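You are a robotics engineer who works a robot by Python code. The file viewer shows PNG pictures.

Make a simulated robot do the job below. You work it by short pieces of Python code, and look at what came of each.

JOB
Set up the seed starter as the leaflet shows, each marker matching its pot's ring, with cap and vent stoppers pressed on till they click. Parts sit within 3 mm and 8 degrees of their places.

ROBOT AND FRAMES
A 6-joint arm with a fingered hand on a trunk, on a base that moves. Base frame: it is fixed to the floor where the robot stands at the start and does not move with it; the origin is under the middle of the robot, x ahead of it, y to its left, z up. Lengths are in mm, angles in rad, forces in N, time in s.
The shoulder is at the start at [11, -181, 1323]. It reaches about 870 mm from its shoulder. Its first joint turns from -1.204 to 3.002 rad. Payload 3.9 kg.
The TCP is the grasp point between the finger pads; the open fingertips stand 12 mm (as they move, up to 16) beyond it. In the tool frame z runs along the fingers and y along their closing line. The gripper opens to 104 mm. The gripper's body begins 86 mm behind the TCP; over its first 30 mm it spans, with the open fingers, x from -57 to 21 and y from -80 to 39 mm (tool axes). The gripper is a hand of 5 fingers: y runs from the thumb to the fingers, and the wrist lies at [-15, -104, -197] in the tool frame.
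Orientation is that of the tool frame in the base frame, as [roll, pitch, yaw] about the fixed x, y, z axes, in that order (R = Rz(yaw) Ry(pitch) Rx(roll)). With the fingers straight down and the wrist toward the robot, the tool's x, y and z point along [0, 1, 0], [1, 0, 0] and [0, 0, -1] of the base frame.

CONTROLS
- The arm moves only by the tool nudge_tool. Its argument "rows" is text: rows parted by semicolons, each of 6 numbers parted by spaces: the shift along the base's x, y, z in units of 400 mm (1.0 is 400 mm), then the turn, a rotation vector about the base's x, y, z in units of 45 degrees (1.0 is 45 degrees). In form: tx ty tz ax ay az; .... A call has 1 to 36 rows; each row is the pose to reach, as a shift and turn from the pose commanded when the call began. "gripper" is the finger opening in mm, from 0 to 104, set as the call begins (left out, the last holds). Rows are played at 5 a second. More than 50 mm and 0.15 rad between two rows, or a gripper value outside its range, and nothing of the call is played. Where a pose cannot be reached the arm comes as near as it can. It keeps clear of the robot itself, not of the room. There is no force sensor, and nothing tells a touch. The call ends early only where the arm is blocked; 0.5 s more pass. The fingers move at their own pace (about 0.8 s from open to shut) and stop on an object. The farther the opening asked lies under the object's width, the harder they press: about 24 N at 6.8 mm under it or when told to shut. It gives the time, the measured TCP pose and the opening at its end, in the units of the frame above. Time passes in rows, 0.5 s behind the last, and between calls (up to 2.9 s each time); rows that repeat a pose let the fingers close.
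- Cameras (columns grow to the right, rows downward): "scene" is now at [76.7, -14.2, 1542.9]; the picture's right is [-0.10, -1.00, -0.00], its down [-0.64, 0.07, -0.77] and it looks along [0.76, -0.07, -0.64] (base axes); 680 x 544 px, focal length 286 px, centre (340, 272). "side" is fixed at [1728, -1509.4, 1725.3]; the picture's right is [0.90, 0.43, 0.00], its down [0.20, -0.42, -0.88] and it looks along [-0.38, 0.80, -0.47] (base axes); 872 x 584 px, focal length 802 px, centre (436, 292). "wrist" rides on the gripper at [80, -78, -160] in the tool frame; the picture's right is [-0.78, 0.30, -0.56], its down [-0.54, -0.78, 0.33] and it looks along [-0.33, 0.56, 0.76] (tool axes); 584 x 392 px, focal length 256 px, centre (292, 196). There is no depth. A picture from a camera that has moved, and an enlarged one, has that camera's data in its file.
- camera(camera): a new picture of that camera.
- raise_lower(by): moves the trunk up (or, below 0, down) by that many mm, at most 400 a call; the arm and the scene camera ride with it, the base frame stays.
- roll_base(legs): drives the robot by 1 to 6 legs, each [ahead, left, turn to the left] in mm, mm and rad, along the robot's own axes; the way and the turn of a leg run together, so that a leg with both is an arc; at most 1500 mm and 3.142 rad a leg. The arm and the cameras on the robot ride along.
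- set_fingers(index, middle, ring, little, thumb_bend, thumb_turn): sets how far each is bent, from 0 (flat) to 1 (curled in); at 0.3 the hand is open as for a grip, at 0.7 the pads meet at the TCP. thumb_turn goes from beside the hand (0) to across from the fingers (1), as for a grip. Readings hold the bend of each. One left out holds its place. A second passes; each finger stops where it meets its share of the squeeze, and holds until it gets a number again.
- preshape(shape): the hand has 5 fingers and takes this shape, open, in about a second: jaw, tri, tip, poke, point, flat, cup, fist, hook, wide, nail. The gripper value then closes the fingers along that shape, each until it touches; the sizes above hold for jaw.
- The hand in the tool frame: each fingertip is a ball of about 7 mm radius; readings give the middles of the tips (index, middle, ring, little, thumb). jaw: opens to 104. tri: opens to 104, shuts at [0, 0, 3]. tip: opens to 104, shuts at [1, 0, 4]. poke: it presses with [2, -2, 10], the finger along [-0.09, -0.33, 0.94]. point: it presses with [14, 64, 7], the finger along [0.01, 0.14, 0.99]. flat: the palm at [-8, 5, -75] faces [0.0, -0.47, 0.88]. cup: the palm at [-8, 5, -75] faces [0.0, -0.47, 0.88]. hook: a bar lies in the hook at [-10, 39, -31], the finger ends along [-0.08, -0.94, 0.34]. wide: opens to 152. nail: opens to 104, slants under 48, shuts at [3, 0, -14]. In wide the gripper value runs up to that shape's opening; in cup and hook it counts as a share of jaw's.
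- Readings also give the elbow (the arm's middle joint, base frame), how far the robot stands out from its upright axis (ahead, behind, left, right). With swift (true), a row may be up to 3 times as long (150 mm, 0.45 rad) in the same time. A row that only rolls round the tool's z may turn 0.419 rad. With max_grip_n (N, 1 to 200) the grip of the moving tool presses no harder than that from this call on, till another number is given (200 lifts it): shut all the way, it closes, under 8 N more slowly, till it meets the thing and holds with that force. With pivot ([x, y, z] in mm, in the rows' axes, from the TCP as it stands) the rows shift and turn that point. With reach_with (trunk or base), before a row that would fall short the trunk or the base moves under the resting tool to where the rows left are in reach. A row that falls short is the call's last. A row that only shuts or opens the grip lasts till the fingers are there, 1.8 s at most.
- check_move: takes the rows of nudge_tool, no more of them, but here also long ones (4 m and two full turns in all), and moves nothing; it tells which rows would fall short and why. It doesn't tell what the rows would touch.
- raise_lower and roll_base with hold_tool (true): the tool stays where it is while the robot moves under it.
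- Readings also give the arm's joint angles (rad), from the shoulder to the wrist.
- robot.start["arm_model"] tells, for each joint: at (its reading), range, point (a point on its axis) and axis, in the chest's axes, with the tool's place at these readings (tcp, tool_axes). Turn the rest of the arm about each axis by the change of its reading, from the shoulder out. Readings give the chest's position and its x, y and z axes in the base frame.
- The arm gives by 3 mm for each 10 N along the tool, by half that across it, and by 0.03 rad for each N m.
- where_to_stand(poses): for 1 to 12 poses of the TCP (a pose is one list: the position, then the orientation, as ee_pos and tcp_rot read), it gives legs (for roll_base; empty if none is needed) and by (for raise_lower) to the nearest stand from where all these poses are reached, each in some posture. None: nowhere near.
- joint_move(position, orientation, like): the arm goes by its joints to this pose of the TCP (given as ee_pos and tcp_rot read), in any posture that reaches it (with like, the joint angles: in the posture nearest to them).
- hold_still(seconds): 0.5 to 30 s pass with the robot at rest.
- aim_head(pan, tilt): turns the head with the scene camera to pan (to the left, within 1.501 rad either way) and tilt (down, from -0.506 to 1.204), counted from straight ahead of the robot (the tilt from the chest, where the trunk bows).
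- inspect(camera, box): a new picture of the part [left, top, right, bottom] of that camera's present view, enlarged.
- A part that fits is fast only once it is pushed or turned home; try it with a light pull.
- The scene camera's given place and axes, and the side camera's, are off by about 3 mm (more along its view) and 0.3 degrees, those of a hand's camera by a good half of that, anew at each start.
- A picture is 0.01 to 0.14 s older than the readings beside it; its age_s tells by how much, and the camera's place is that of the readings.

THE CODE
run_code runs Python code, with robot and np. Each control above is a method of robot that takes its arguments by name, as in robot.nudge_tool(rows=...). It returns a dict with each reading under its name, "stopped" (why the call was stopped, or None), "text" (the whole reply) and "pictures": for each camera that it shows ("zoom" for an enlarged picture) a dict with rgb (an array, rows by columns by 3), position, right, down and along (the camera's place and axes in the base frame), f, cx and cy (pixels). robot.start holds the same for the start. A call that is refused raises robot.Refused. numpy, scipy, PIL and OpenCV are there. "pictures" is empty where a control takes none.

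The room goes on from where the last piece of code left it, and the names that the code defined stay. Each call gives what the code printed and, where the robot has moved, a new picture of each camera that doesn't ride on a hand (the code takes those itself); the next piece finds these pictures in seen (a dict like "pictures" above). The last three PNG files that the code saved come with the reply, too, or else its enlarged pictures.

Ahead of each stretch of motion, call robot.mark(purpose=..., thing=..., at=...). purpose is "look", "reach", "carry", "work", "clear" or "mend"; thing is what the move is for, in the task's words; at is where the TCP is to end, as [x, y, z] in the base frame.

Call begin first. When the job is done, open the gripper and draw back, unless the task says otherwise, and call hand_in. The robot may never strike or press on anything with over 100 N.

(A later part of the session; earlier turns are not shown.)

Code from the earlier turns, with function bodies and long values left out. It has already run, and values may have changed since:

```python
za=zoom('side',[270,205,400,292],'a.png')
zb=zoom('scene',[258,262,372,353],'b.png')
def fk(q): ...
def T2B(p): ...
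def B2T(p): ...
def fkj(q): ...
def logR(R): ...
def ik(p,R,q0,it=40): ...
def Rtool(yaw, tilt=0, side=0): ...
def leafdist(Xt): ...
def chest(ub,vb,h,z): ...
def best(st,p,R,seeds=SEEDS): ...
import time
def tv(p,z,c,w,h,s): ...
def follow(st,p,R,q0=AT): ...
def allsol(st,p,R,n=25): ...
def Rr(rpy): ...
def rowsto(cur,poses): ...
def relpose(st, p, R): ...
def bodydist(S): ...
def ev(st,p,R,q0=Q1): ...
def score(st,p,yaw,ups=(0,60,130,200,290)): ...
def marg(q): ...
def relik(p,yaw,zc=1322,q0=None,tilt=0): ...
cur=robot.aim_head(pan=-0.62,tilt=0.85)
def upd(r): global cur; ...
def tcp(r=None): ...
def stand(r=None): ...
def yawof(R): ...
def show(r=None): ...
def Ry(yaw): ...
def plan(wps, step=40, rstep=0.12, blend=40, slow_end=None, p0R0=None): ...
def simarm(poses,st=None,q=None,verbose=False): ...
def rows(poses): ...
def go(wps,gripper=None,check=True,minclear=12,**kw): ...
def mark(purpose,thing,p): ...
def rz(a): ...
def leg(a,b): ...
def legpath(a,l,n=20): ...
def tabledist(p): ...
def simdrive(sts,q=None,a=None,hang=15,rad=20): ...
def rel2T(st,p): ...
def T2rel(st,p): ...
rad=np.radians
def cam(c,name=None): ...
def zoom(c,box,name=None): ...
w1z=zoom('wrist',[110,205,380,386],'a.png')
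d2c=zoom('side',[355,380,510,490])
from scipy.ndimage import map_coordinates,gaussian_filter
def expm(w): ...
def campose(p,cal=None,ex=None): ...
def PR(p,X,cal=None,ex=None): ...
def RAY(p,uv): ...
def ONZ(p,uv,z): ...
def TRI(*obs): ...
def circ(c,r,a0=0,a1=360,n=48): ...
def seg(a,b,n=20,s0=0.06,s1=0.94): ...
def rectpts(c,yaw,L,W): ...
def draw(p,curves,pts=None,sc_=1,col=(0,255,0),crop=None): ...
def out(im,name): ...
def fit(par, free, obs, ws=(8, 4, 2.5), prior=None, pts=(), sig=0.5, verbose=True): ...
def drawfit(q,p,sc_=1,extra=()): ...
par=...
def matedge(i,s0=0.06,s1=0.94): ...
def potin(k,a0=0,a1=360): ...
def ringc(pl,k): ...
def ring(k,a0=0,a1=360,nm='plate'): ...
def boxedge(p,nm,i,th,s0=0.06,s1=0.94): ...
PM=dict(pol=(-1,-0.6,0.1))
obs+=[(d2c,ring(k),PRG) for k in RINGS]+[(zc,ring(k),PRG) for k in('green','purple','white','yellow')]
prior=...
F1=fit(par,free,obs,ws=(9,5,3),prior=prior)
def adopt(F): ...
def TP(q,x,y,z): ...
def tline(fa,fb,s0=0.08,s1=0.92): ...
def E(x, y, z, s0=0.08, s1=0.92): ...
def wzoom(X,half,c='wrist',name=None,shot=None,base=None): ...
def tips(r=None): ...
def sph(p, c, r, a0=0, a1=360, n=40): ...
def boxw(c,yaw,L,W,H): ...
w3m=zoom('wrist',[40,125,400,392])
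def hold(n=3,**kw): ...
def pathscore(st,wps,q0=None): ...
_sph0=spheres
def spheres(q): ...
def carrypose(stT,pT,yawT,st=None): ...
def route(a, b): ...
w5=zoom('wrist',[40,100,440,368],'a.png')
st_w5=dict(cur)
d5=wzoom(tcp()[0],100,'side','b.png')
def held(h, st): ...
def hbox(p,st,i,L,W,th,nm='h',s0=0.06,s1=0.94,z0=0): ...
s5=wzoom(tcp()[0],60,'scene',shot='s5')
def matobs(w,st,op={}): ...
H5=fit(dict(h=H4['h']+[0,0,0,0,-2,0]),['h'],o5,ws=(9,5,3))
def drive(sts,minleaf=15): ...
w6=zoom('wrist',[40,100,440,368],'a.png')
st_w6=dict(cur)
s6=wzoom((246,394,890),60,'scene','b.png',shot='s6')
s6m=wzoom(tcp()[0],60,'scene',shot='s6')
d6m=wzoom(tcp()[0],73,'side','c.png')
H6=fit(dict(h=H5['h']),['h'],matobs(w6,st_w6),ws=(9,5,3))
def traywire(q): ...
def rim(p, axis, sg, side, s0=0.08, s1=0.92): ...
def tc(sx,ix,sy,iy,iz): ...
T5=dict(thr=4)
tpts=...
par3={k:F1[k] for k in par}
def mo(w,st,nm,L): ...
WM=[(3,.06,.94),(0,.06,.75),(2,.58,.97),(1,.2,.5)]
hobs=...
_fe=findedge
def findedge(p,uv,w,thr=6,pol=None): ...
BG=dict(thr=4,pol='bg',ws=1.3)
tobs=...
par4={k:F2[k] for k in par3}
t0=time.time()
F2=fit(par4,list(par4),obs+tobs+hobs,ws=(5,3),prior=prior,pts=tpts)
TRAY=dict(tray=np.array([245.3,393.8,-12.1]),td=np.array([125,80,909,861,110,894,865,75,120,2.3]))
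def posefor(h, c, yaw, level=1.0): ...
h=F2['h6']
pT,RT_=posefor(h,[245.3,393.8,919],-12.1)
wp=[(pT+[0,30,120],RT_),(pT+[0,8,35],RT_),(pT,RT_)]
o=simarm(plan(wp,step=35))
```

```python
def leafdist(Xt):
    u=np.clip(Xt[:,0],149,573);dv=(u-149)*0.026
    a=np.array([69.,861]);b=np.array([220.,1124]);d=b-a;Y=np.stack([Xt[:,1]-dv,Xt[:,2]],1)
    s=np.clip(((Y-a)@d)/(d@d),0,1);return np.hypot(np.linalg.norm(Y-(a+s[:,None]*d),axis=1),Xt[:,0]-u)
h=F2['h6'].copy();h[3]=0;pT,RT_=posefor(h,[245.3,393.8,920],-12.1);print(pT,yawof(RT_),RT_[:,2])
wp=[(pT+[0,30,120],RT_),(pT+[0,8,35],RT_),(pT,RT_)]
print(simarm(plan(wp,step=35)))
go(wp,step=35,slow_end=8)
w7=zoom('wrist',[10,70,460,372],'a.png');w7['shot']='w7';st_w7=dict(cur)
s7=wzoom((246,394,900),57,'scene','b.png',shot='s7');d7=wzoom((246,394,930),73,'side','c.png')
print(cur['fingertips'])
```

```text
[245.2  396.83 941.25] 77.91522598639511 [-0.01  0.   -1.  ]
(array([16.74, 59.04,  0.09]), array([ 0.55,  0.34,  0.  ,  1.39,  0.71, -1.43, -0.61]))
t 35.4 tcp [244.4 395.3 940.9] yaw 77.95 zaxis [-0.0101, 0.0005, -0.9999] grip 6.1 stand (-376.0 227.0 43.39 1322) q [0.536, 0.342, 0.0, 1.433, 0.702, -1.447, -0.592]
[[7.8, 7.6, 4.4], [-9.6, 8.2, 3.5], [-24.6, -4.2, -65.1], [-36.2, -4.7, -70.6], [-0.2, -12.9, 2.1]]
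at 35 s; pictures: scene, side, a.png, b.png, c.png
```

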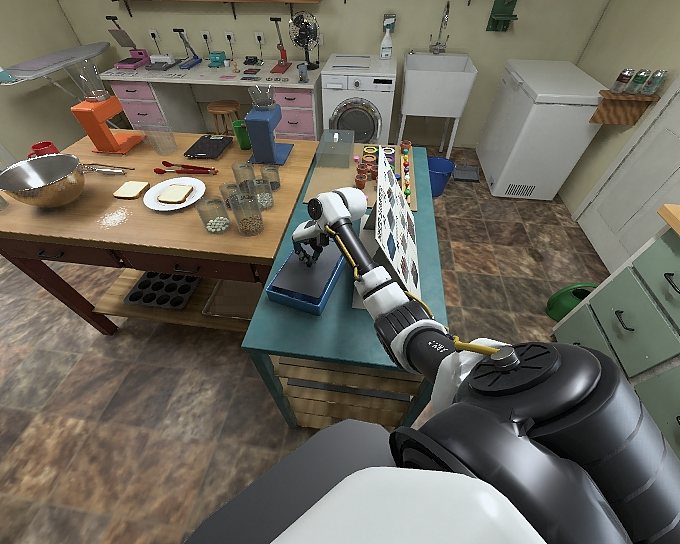

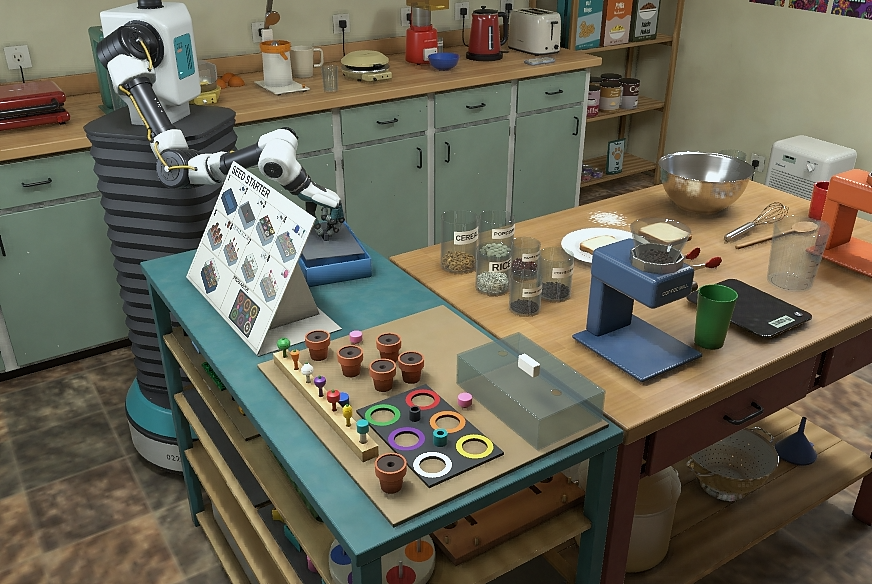

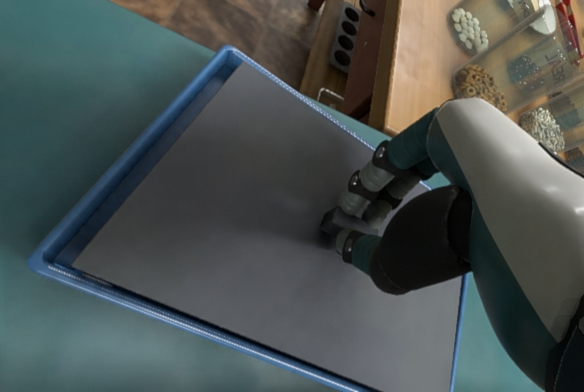

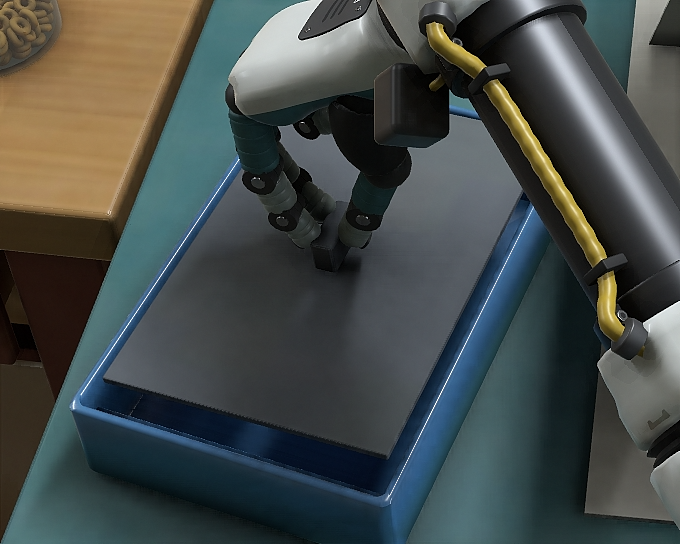

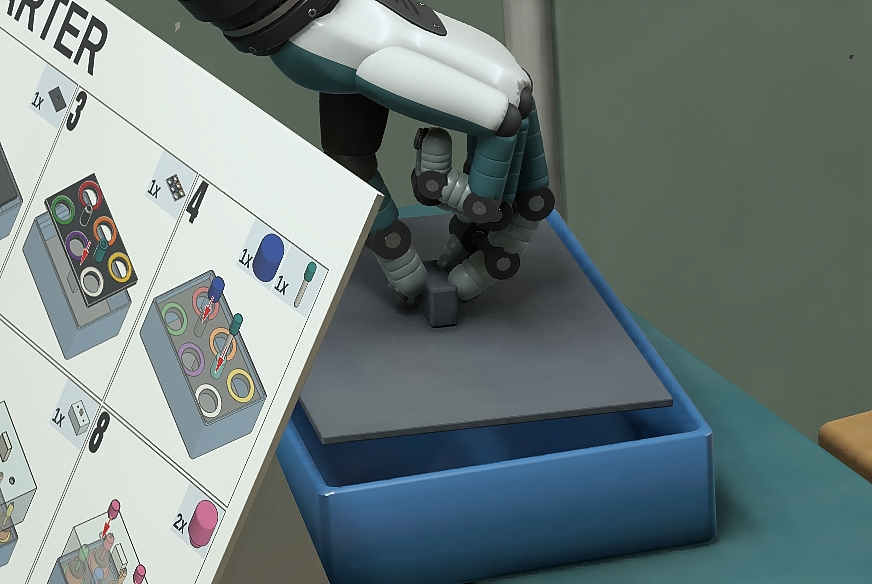

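```python
o7=mo(w7,st_w7,'h',[(3,.06,.94),(0,.06,.75),(2,.58,.97),(1,.2,.45)])
H7=fit(dict(h=F2['h6']),['h'],o7,ws=(3,2))
c,R=held(H7['h'],st_w7);print(c,np.degrees(np.arctan2(R[1,0],R[0,0])),R[:,2])
mw=[hbox(w7,st_w7,i,214,142,3,s0=0,s1=1)(H7) for i in range(4)]
rims=lambda p,q=TRAY:[rim(p,a,s,1,0.03,0.97)(q) for a in 'xy' for s in(-1,1)]
out(draw(w7,mw+rims(w7),sc_=2.3),'a.png');out(draw(s7,[hbox(s7,st_w7,i,214,142,3,s0=0,s1=1)(H7) for i in range(4)]+rims(s7),sc_=1.8),'b.png');out(draw(d7,[hbox(d7,st_w7,i,214,142,3,s0=0,s1=1)(H7) for i in range(4)]+rims(d7),sc_=1.4),'c.png')
```

```text
h [-1.5  -2.94 20.37 -3.44 -0.18  0.01] +- [0.22, 0.08, 0.45, 0.56, 0.52, 0.08]
res [(20, 0.21), (19, 0.06), (13, 0.23), (20, 0.87)]
[245.02 392.08 920.52] -12.033768227868013 [0.02 0.06 1.  ]
at 35 s; pictures: a.png, b.png, c.png
```

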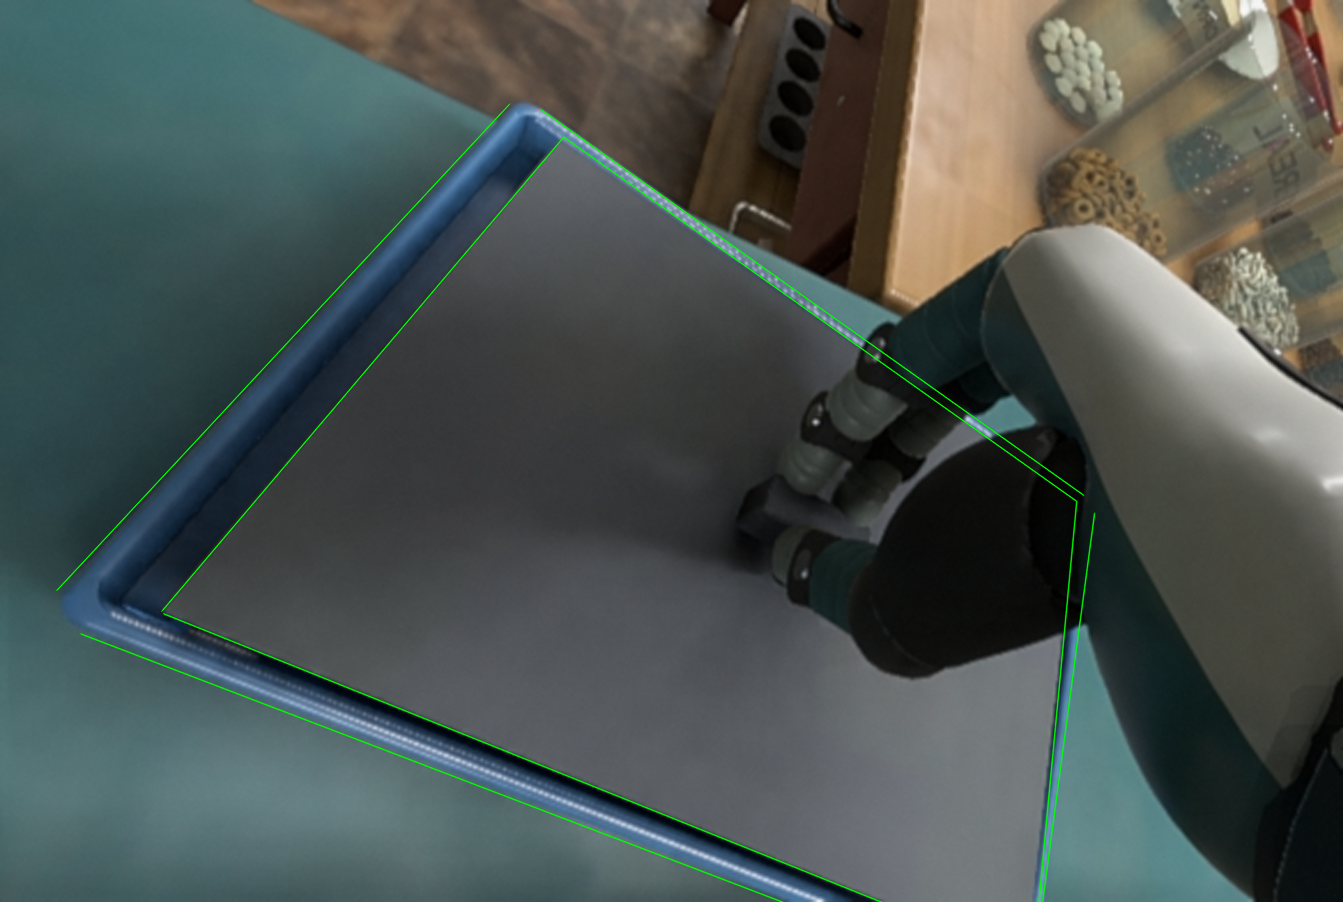

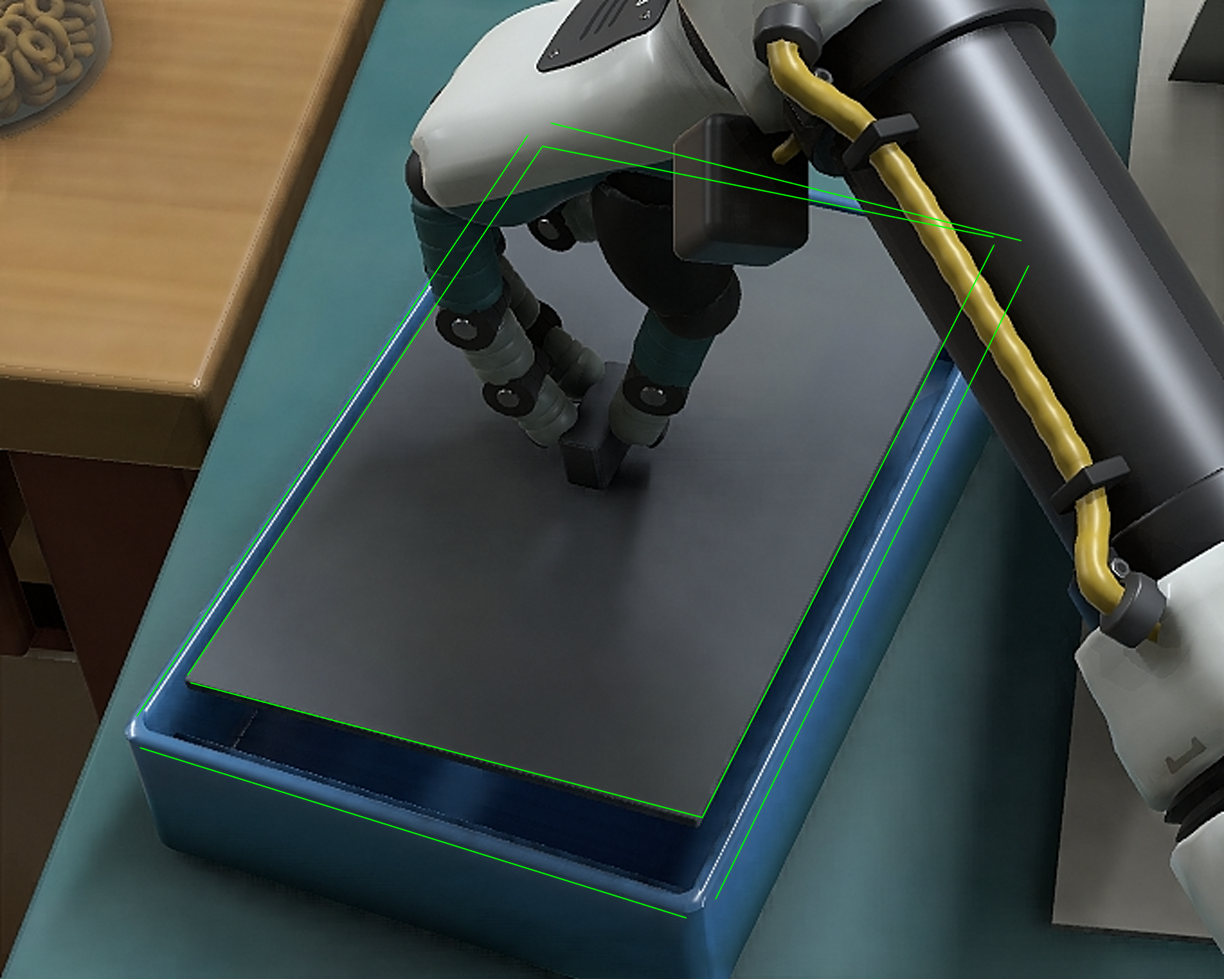

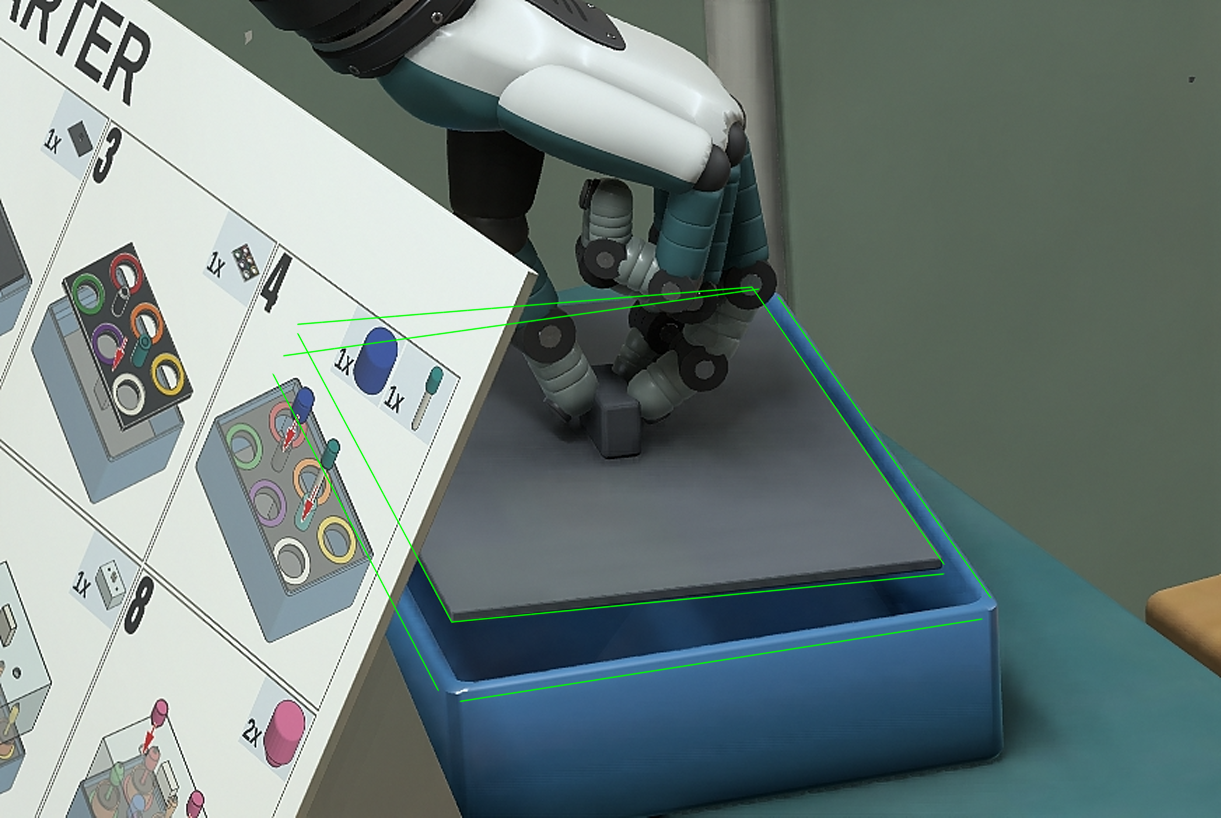

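```python
p0,R0=tcp();d=np.array([0.2,1.4,0])
go([(p0+d+[0,0,-8],R0),(p0+d+[0,0,-51],R0)],step=12,slow_end=4,blend=5)
w8=zoom('wrist',[10,70,460,372],'a.png');w8['shot']='w8';st_w8=dict(cur)
s8=wzoom((246,394,890),57,'scene','b.png',shot='s8');d8=wzoom((246,394,900),73,'side','c.png')
print(cur['fingertips'])
```

```text
t 37.2 tcp [244.9 398.5 890.1] yaw 77.95 zaxis [-0.0101, 0.0005, -0.9999] grip 6.1 stand (-376.0 227.0 43.39 1322) q [0.517, 0.312, 0.0, 1.307, 0.689, -1.328, -0.677]
[[7.8, 7.6, 4.4], [-9.6, 8.2, 3.5], [-24.6, -4.2, -65.1], [-36.2, -4.7, -70.6], [-0.7, -12.5, 2.1]]
at 37 s; pictures: scene, side, a.png, b.png, c.png
```

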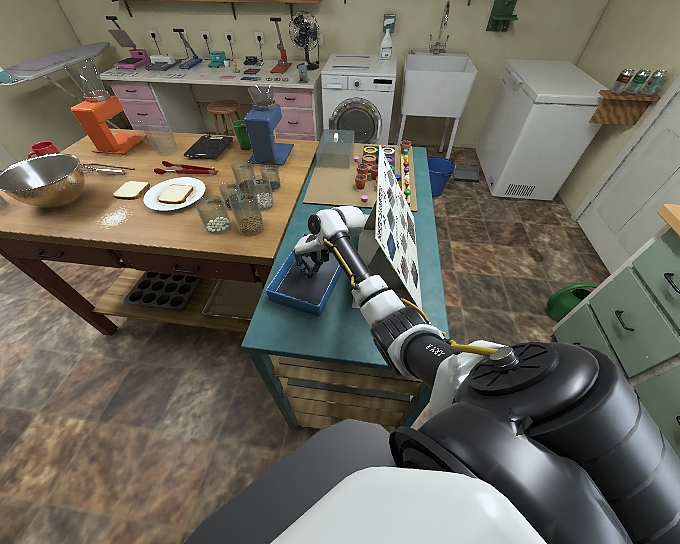

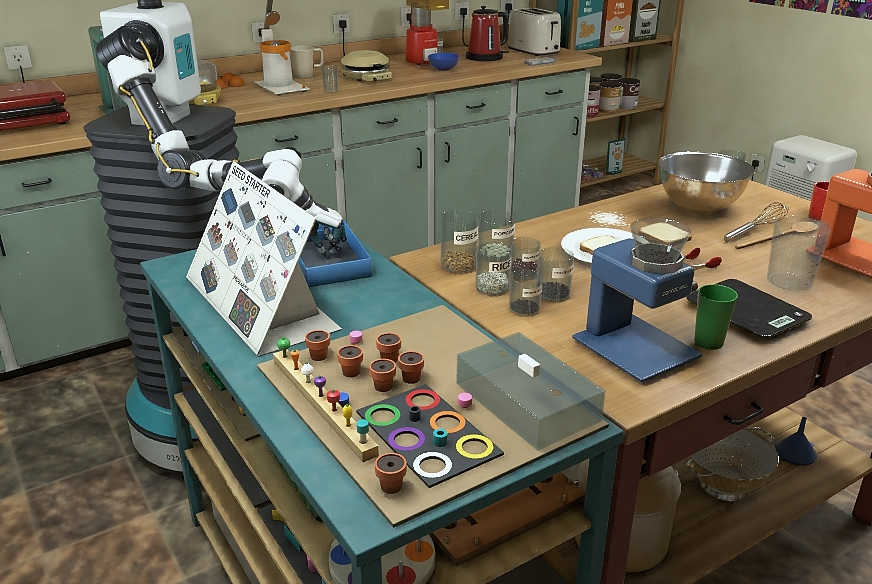

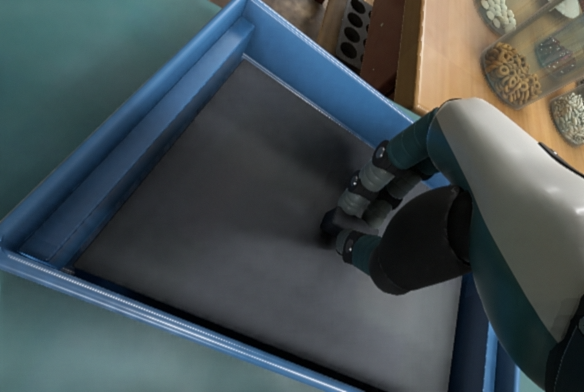

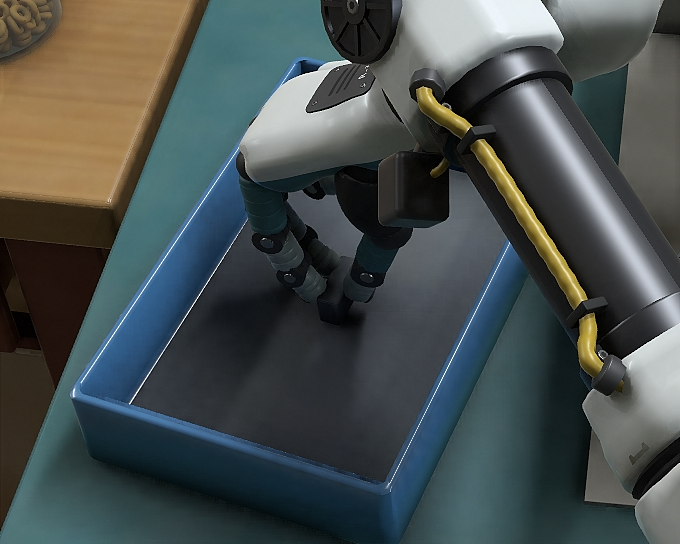

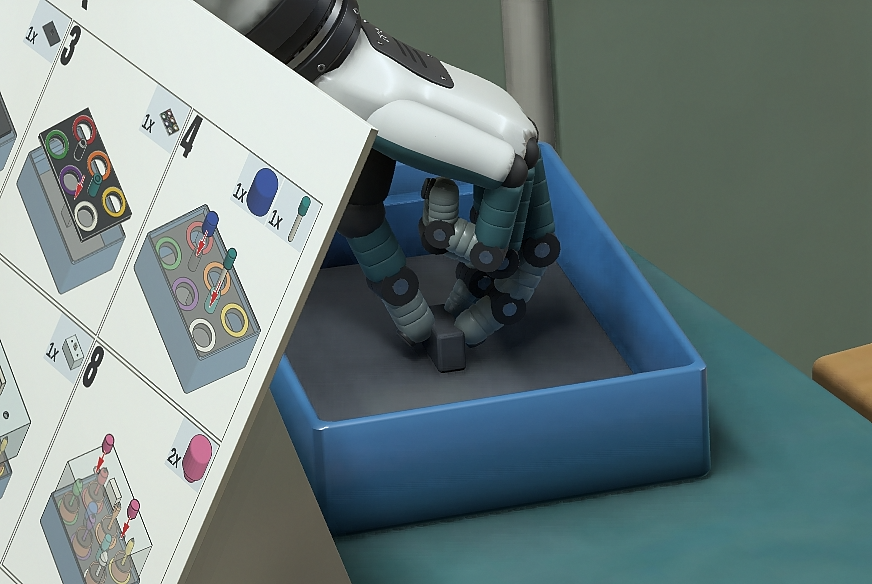

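```python
w8a=zoom('wrist',[150,60,300,160]);w8a['shot']='w8';w8b=zoom('wrist',[5,215,155,315]);w8b['shot']='w8'
H8=fit(dict(h=F2['h6']),['h'],mo(w8,st_w8,'h',[(3,.1,.9),(0,.1,.7),(2,.6,.95),(1,.2,.45)]),ws=(3,2),prior=dict(h=(F2['h6'],np.array([1,1,1,1.5,1,1]))))
c,R=held(H8['h'],st_w8);print(c,np.degrees(np.arctan2(R[1,0],R[0,0])),R[:,2])
mw=[hbox(w8,st_w8,i,214,142,3,s0=0,s1=1)(H8) for i in range(4)]
out(np.vstack([np.hstack([draw(w8a,[],sc_=1.3),draw(w8a,mw+traywire(TRAY),sc_=1.3)]),np.hstack([draw(w8b,[],sc_=1.3),draw(w8b,mw+traywire(TRAY),sc_=1.3)])]),'a.png')
out(draw(w8,mw+traywire(TRAY),sc_=2.3),'b.png')
```

```text
h [-1.33 -3.48 21.93 -1.57 -0.58  0.33] +- [0.14, 0.07, 0.26, 0.39, 0.29, 0.08]
res [(20, 0.22), (20, 0.12), (20, 0.12), (20, 0.09)]
[245.28 394.87 868.16] -11.70709219912033 [0.01 0.03 1.  ]
at 37 s; pictures: a.png, b.png
```

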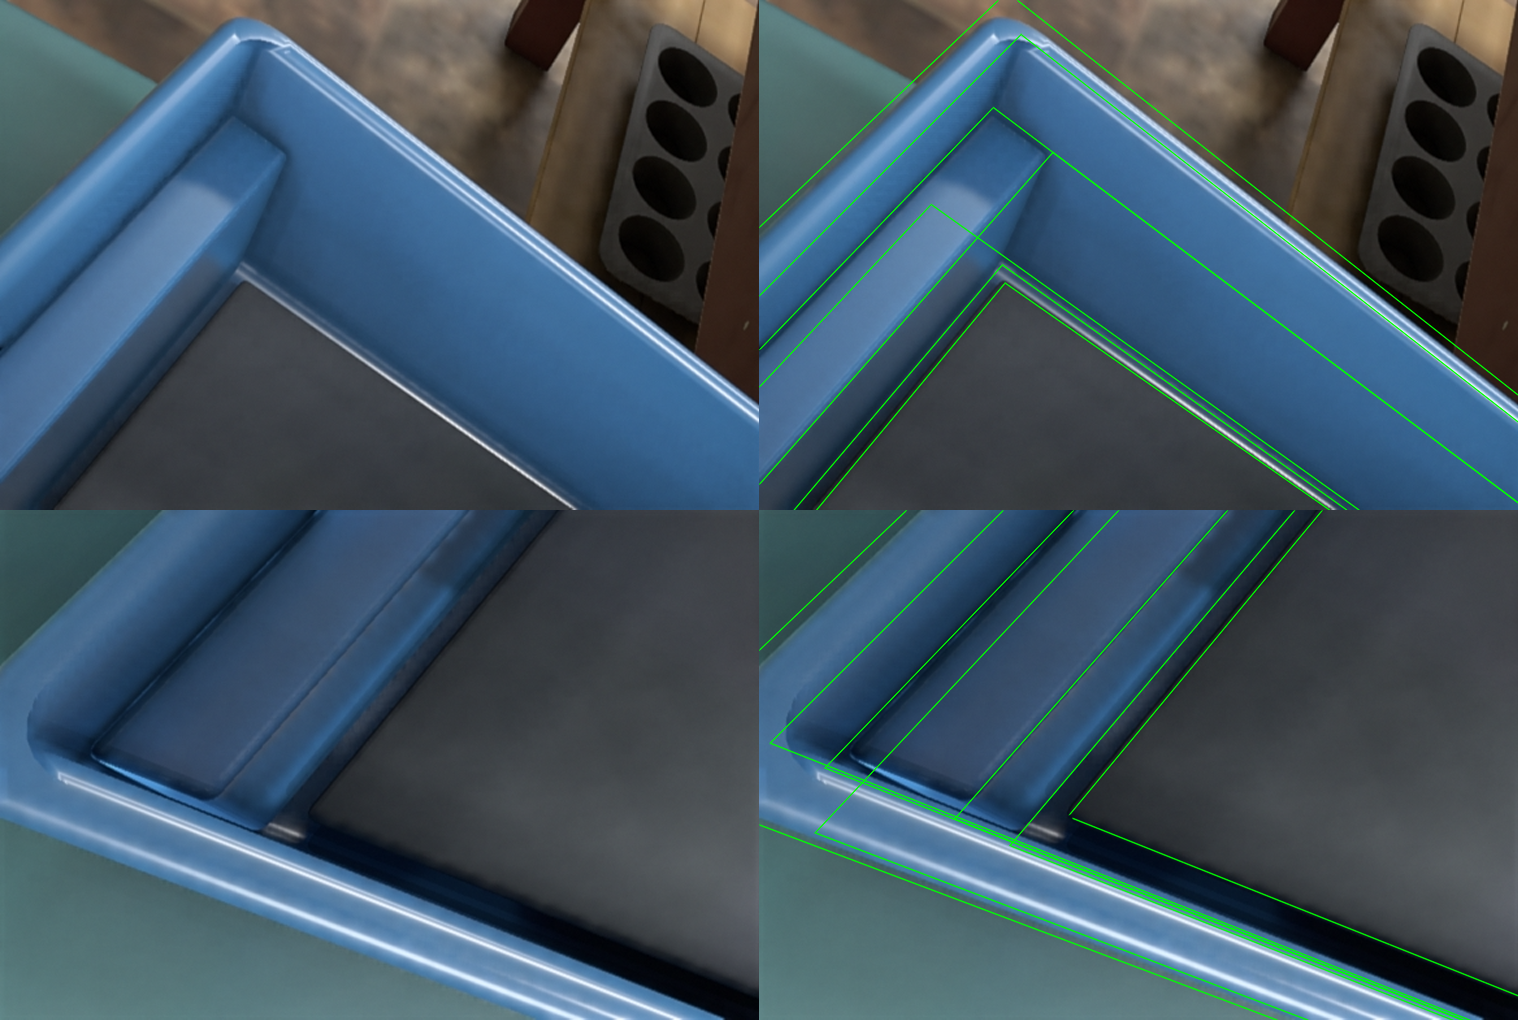

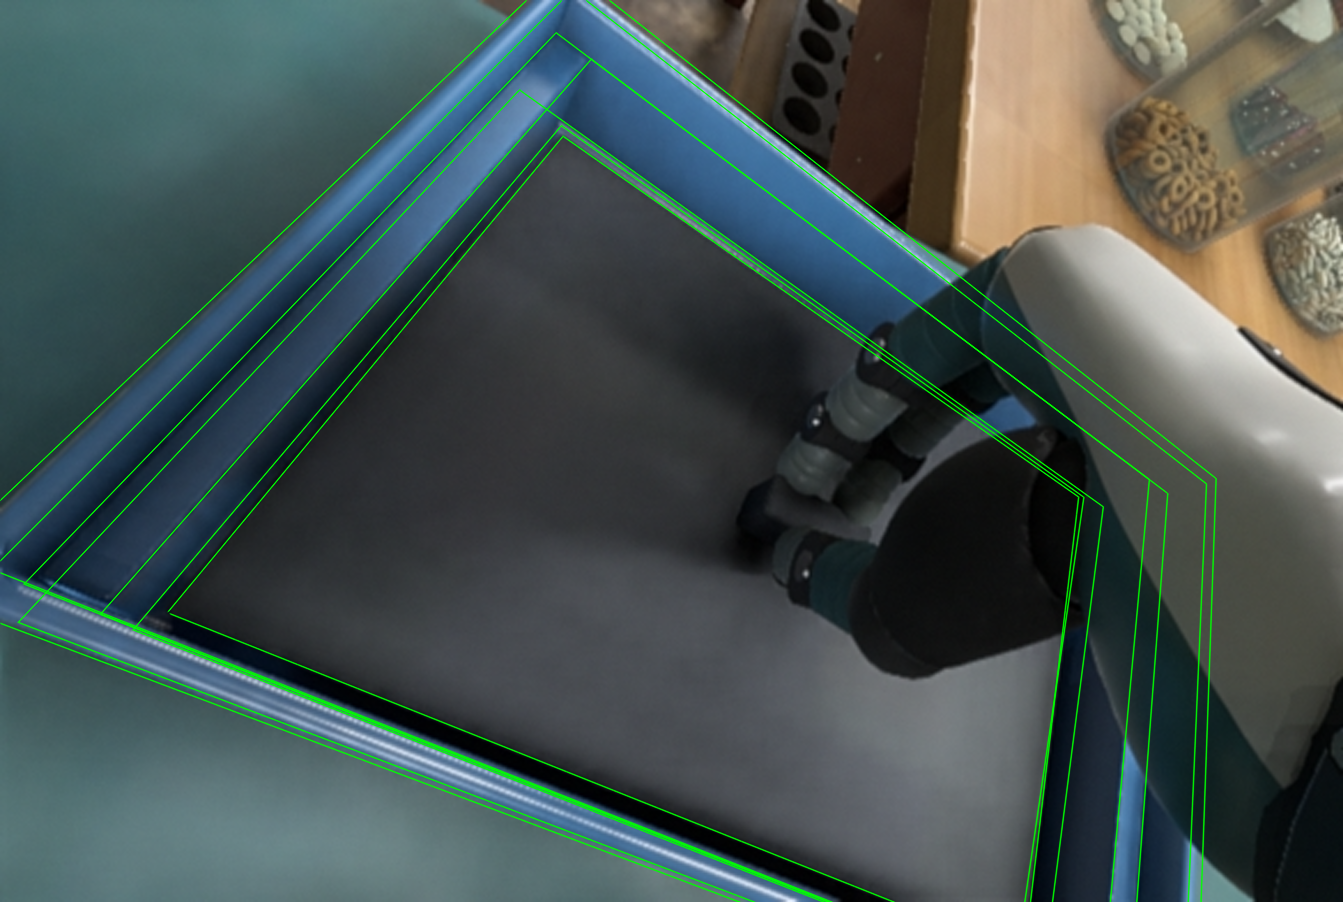

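```python
HELD=[]
PL=F2['plate'].copy()
def plp(pl,x,y,z): return pl[:3]+rz(np.radians(pl[3]))@np.array([x,y,z])
def cylsil(p,c,r,z0,z1,side,n=10):
    d=np.array(c[:2])-campose(p)[0][:2];D=np.linalg.norm(d);d/=D;nn=np.array([-d[1],d[0]])*side
    q=np.array(c[:2])+r*(nn*np.sqrt(1-(r/D)**2)-d*r/D);return seg([*q,z0],[*q,z1],n,0,1)
def cylw(p,c,r,z0,z1): return [circ([c[0],c[1],z0],r,0,359.9),circ([c[0],c[1],z1],r,0,359.9),cylsil(p,c,r,z0,z1,1),cylsil(p,c,r,z0,z1,-1)]
cs=cylw(d2c,plp(PL,-40,0,0),10,PL[2],PL[2]+20)+cylw(d2c,plp(PL,40,0,0),12,PL[2],PL[2]+20)+boxw(PL[:3],PL[3],236,146,6)+[circ(ringc(PL,'white'),21.5,0,359.9),circ(plp(PL,40,0,20),6,0,359.9),circ(plp(PL,-40,0,20),7,0,359.9)]
out(draw(d2c,cs,sc_=1.6),'a.png')
for ub in (500,600,700,800):
  for h in (80,95,110,125):
    st=(ub,-345,rad(h),1322)
    m=pathscore(st,[(np.array([973,232,z]),Ry(0.85)) for z in (888,950,1050)],np.array([0.6,0.3,0,1,-0.9,-1.3,1.5]))
    if m is not None:print('pick',ub,h,m,T2rel(st,(973,232,0)).round())
for ub,vb in [(-380,150),(-420,200),(-380,250),(-450,250)]:
  for h in (45,55,65):
    st=(ub,vb,rad(h),1322)
    m=pathscore(st,[(np.array([245,394,z]),Ry(-12.1)) for z in (912,980,1080,1180)])
    if m is not None:print('place',ub,vb,h,m,T2rel(st,(245,394,0)).round())
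```

```text
pick 500 95 [190.31  81.79   0.26   0.61] [ 534. -521.    0.]
pick 500 110 [189.65 110.02   0.08   1.04] [ 380. -642.    0.]
pick 600 95 [189.79  42.73   0.13   0.83] [ 542. -422.    0.]
pick 700 80 [189.79  57.97   0.11   0.3 ] [ 616. -169.    0.]
pick 700 95 [189.59  14.05   0.07   0.86] [ 551. -322.    0.]
pick 800 95 [190.21  16.58   0.04   0.75] [ 560. -223.    0.]
place -380 150 45 [109.32  10.33   0.17   0.93] [ 614. -269.    0.]
place -380 150 55 [109.43   8.54   0.05   1.16] [ 558. -372.    0.]
place -420 200 45 [109.4   19.88   0.18   0.97] [ 607. -333.    0.]
place -420 200 55 [109.51  34.64   0.05   1.19] [ 540. -433.    0.]
place -380 250 45 [109.43 -16.2    0.02   1.34] [ 544. -340.    0.]
place -450 250 45 [109.48  32.87   0.18   1.01] [ 593. -390.    0.]
place -450 250 55 [109.5   57.87   0.05   1.23] [ 517. -487.    0.]
at 37 s; pictures: a.png
```

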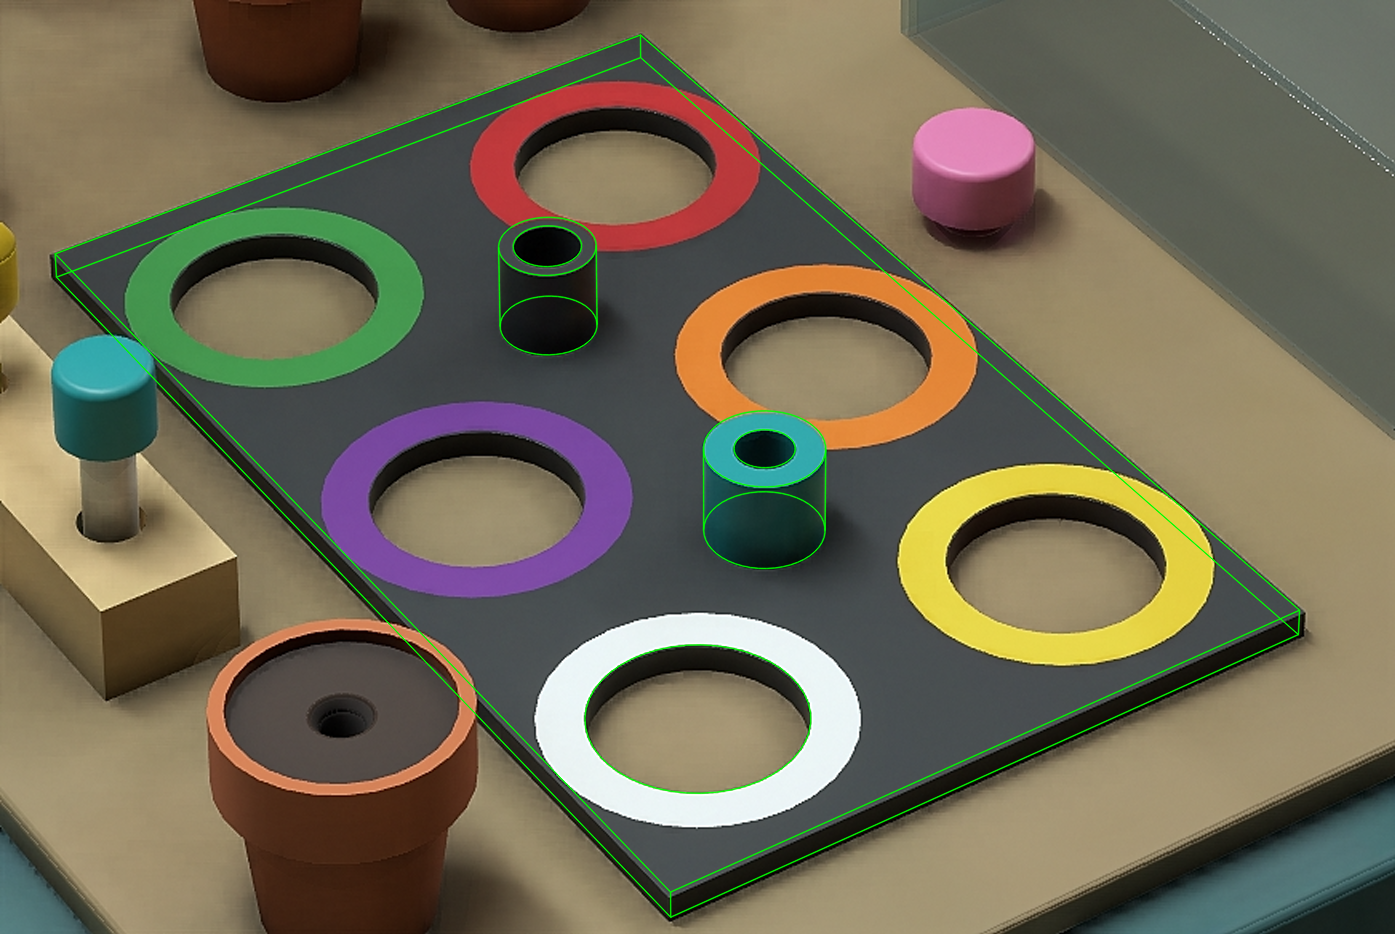

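```python
_sph1=_sph0
def _sph0(q):
    S=_sph1(q);t,R,_,_=fkj(q);return np.vstack([S,[[*(t+R@np.array([0,y,0.])),15] for y in(-55,0,55)]])
stP=(530,-345,rad(100))
st=stand();p0,R0=tcp()
cp=(rel2T(st,(560,-470,1175)),Ry(np.degrees(st[2])-55))
wp=[(p0+[0,2,35],R0),(p0+[0,35,110],R0),(np.array([270,400,1120.]),Ry(45)),cp]
o=simarm(plan(wp));print(len(plan(wp)),o)
print(simdrive(route(st,stP),o[1]))
print(simarm(plan([(np.array([973,232,960.]),Ry(0.85)),(np.array([973,232,888.]),Ry(0.85))],p0R0=(rel2T(stP,(560,-470,1175)),Ry(45))),stP+(1322,),o[1]))
mark('clear','mat',cp[0])
hold(1,gripper=28)
go(wp,gripper=28,minclear=10)
w9=wzoom((245,394,870),130,name='a.png',shot='w9');s9=wzoom((246,394,880),57,'scene','b.png',shot='s9');d9=wzoom((246,394,890),73,'side','c.png')
```

```text
19 (array([23.47, 52.65,  0.19]), array([ 0.94,  0.39,  0.  ,  1.36, -0.18, -1.82,  0.61]))
([[-131.61581258794868, -174.16270379258756, 0.0], [-235.66159624443097, -475.21377085486245, 0.988016286211268], [-87.34262912776714, -512.6209760993489, 0.0]], array([ 21.,  33., 188., 291.]))
(array([179.6 ,  72.72,   0.19]), array([ 0.63,  0.37,  0.  ,  0.85, -0.34, -1.48,  1.54]))
t 38.8 tcp [245.3 398.4 890.2] yaw 77.95 zaxis [-0.0101, 0.0005, -0.9999] grip 28.5 stand (-376.0 227.0 43.39 1322) q [0.518, 0.312, 0.0, 1.306, 0.689, -1.33, -0.677]
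   tips [[9.5, 21.8, 3.4], [-7.8, 21.2, 3.4], [-0.2, -21.8, 2.9]] [0.59, 0.6, 0.95, 0.96, 0.59, 1.0]
t 42.8 tcp [ 354.1  268.8 1174.9] yaw -11.60 zaxis [-0.0004, 0.0062, -1.0] grip 28.5 stand (-376.0 227.0 43.39 1322) q [0.932, 0.391, 0.0, 1.4, -0.175, -1.843, 0.614]
at 43 s; pictures: scene, side, a.png, b.png, c.png
```

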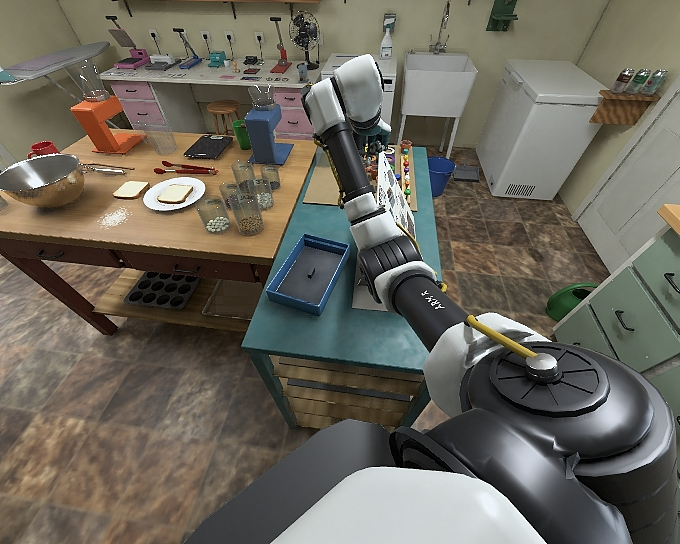

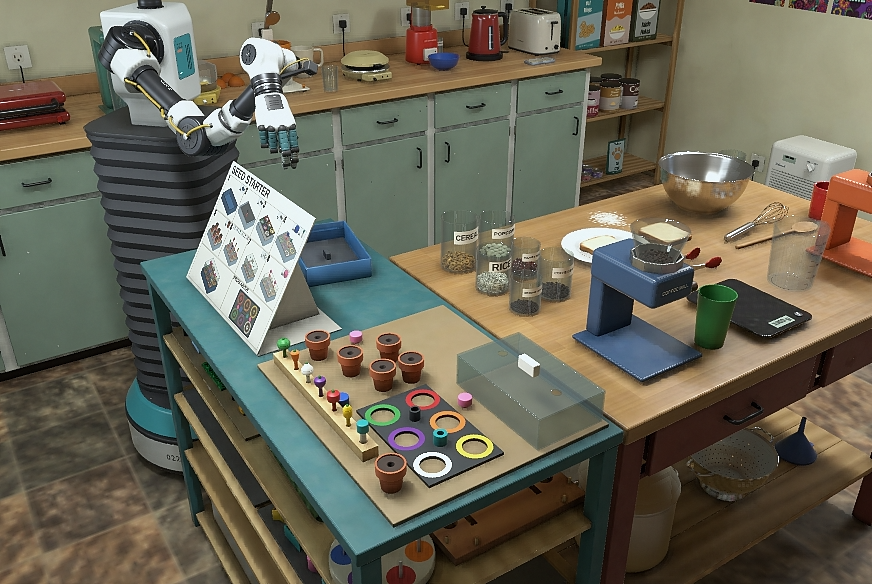

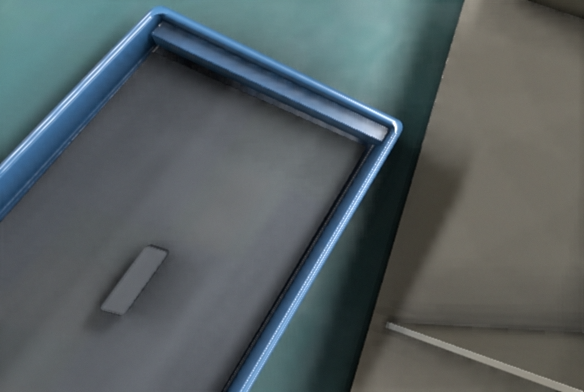

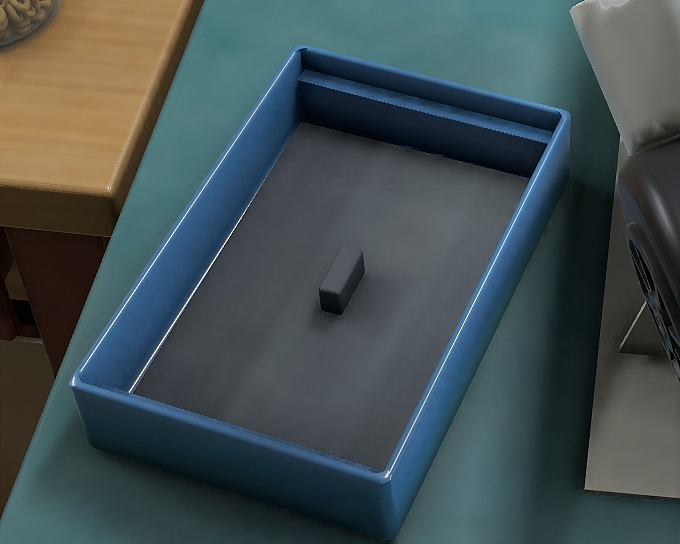

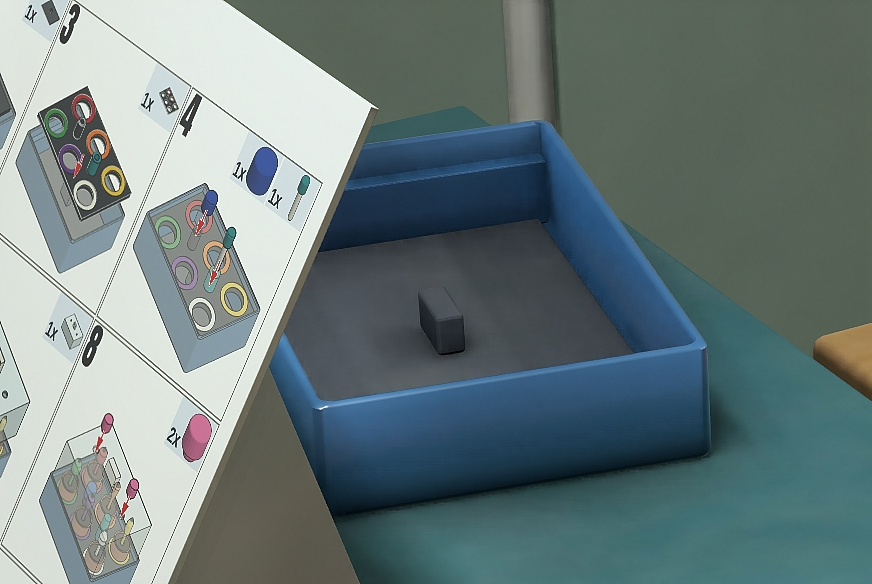

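```python
mt=boxw([245.3,393.8,868],-12.1,214,142,3)[:1]+boxw([245.3,393.8,886],-12.1,32,12,18)
w9b=wzoom((350,370,890),75,shot='w9')
out(draw(s9,mt+traywire(TRAY)[:3],sc_=2),'a.png');out(np.hstack([draw(w9b,[],sc_=1.4),draw(w9b,mt+traywire(TRAY)[:3],sc_=1.4)]),'b.png');out(draw(d9,mt+traywire(TRAY)[:3],sc_=1.5),'c.png')
```

```text
at 43 s; pictures: a.png, b.png, c.png
```

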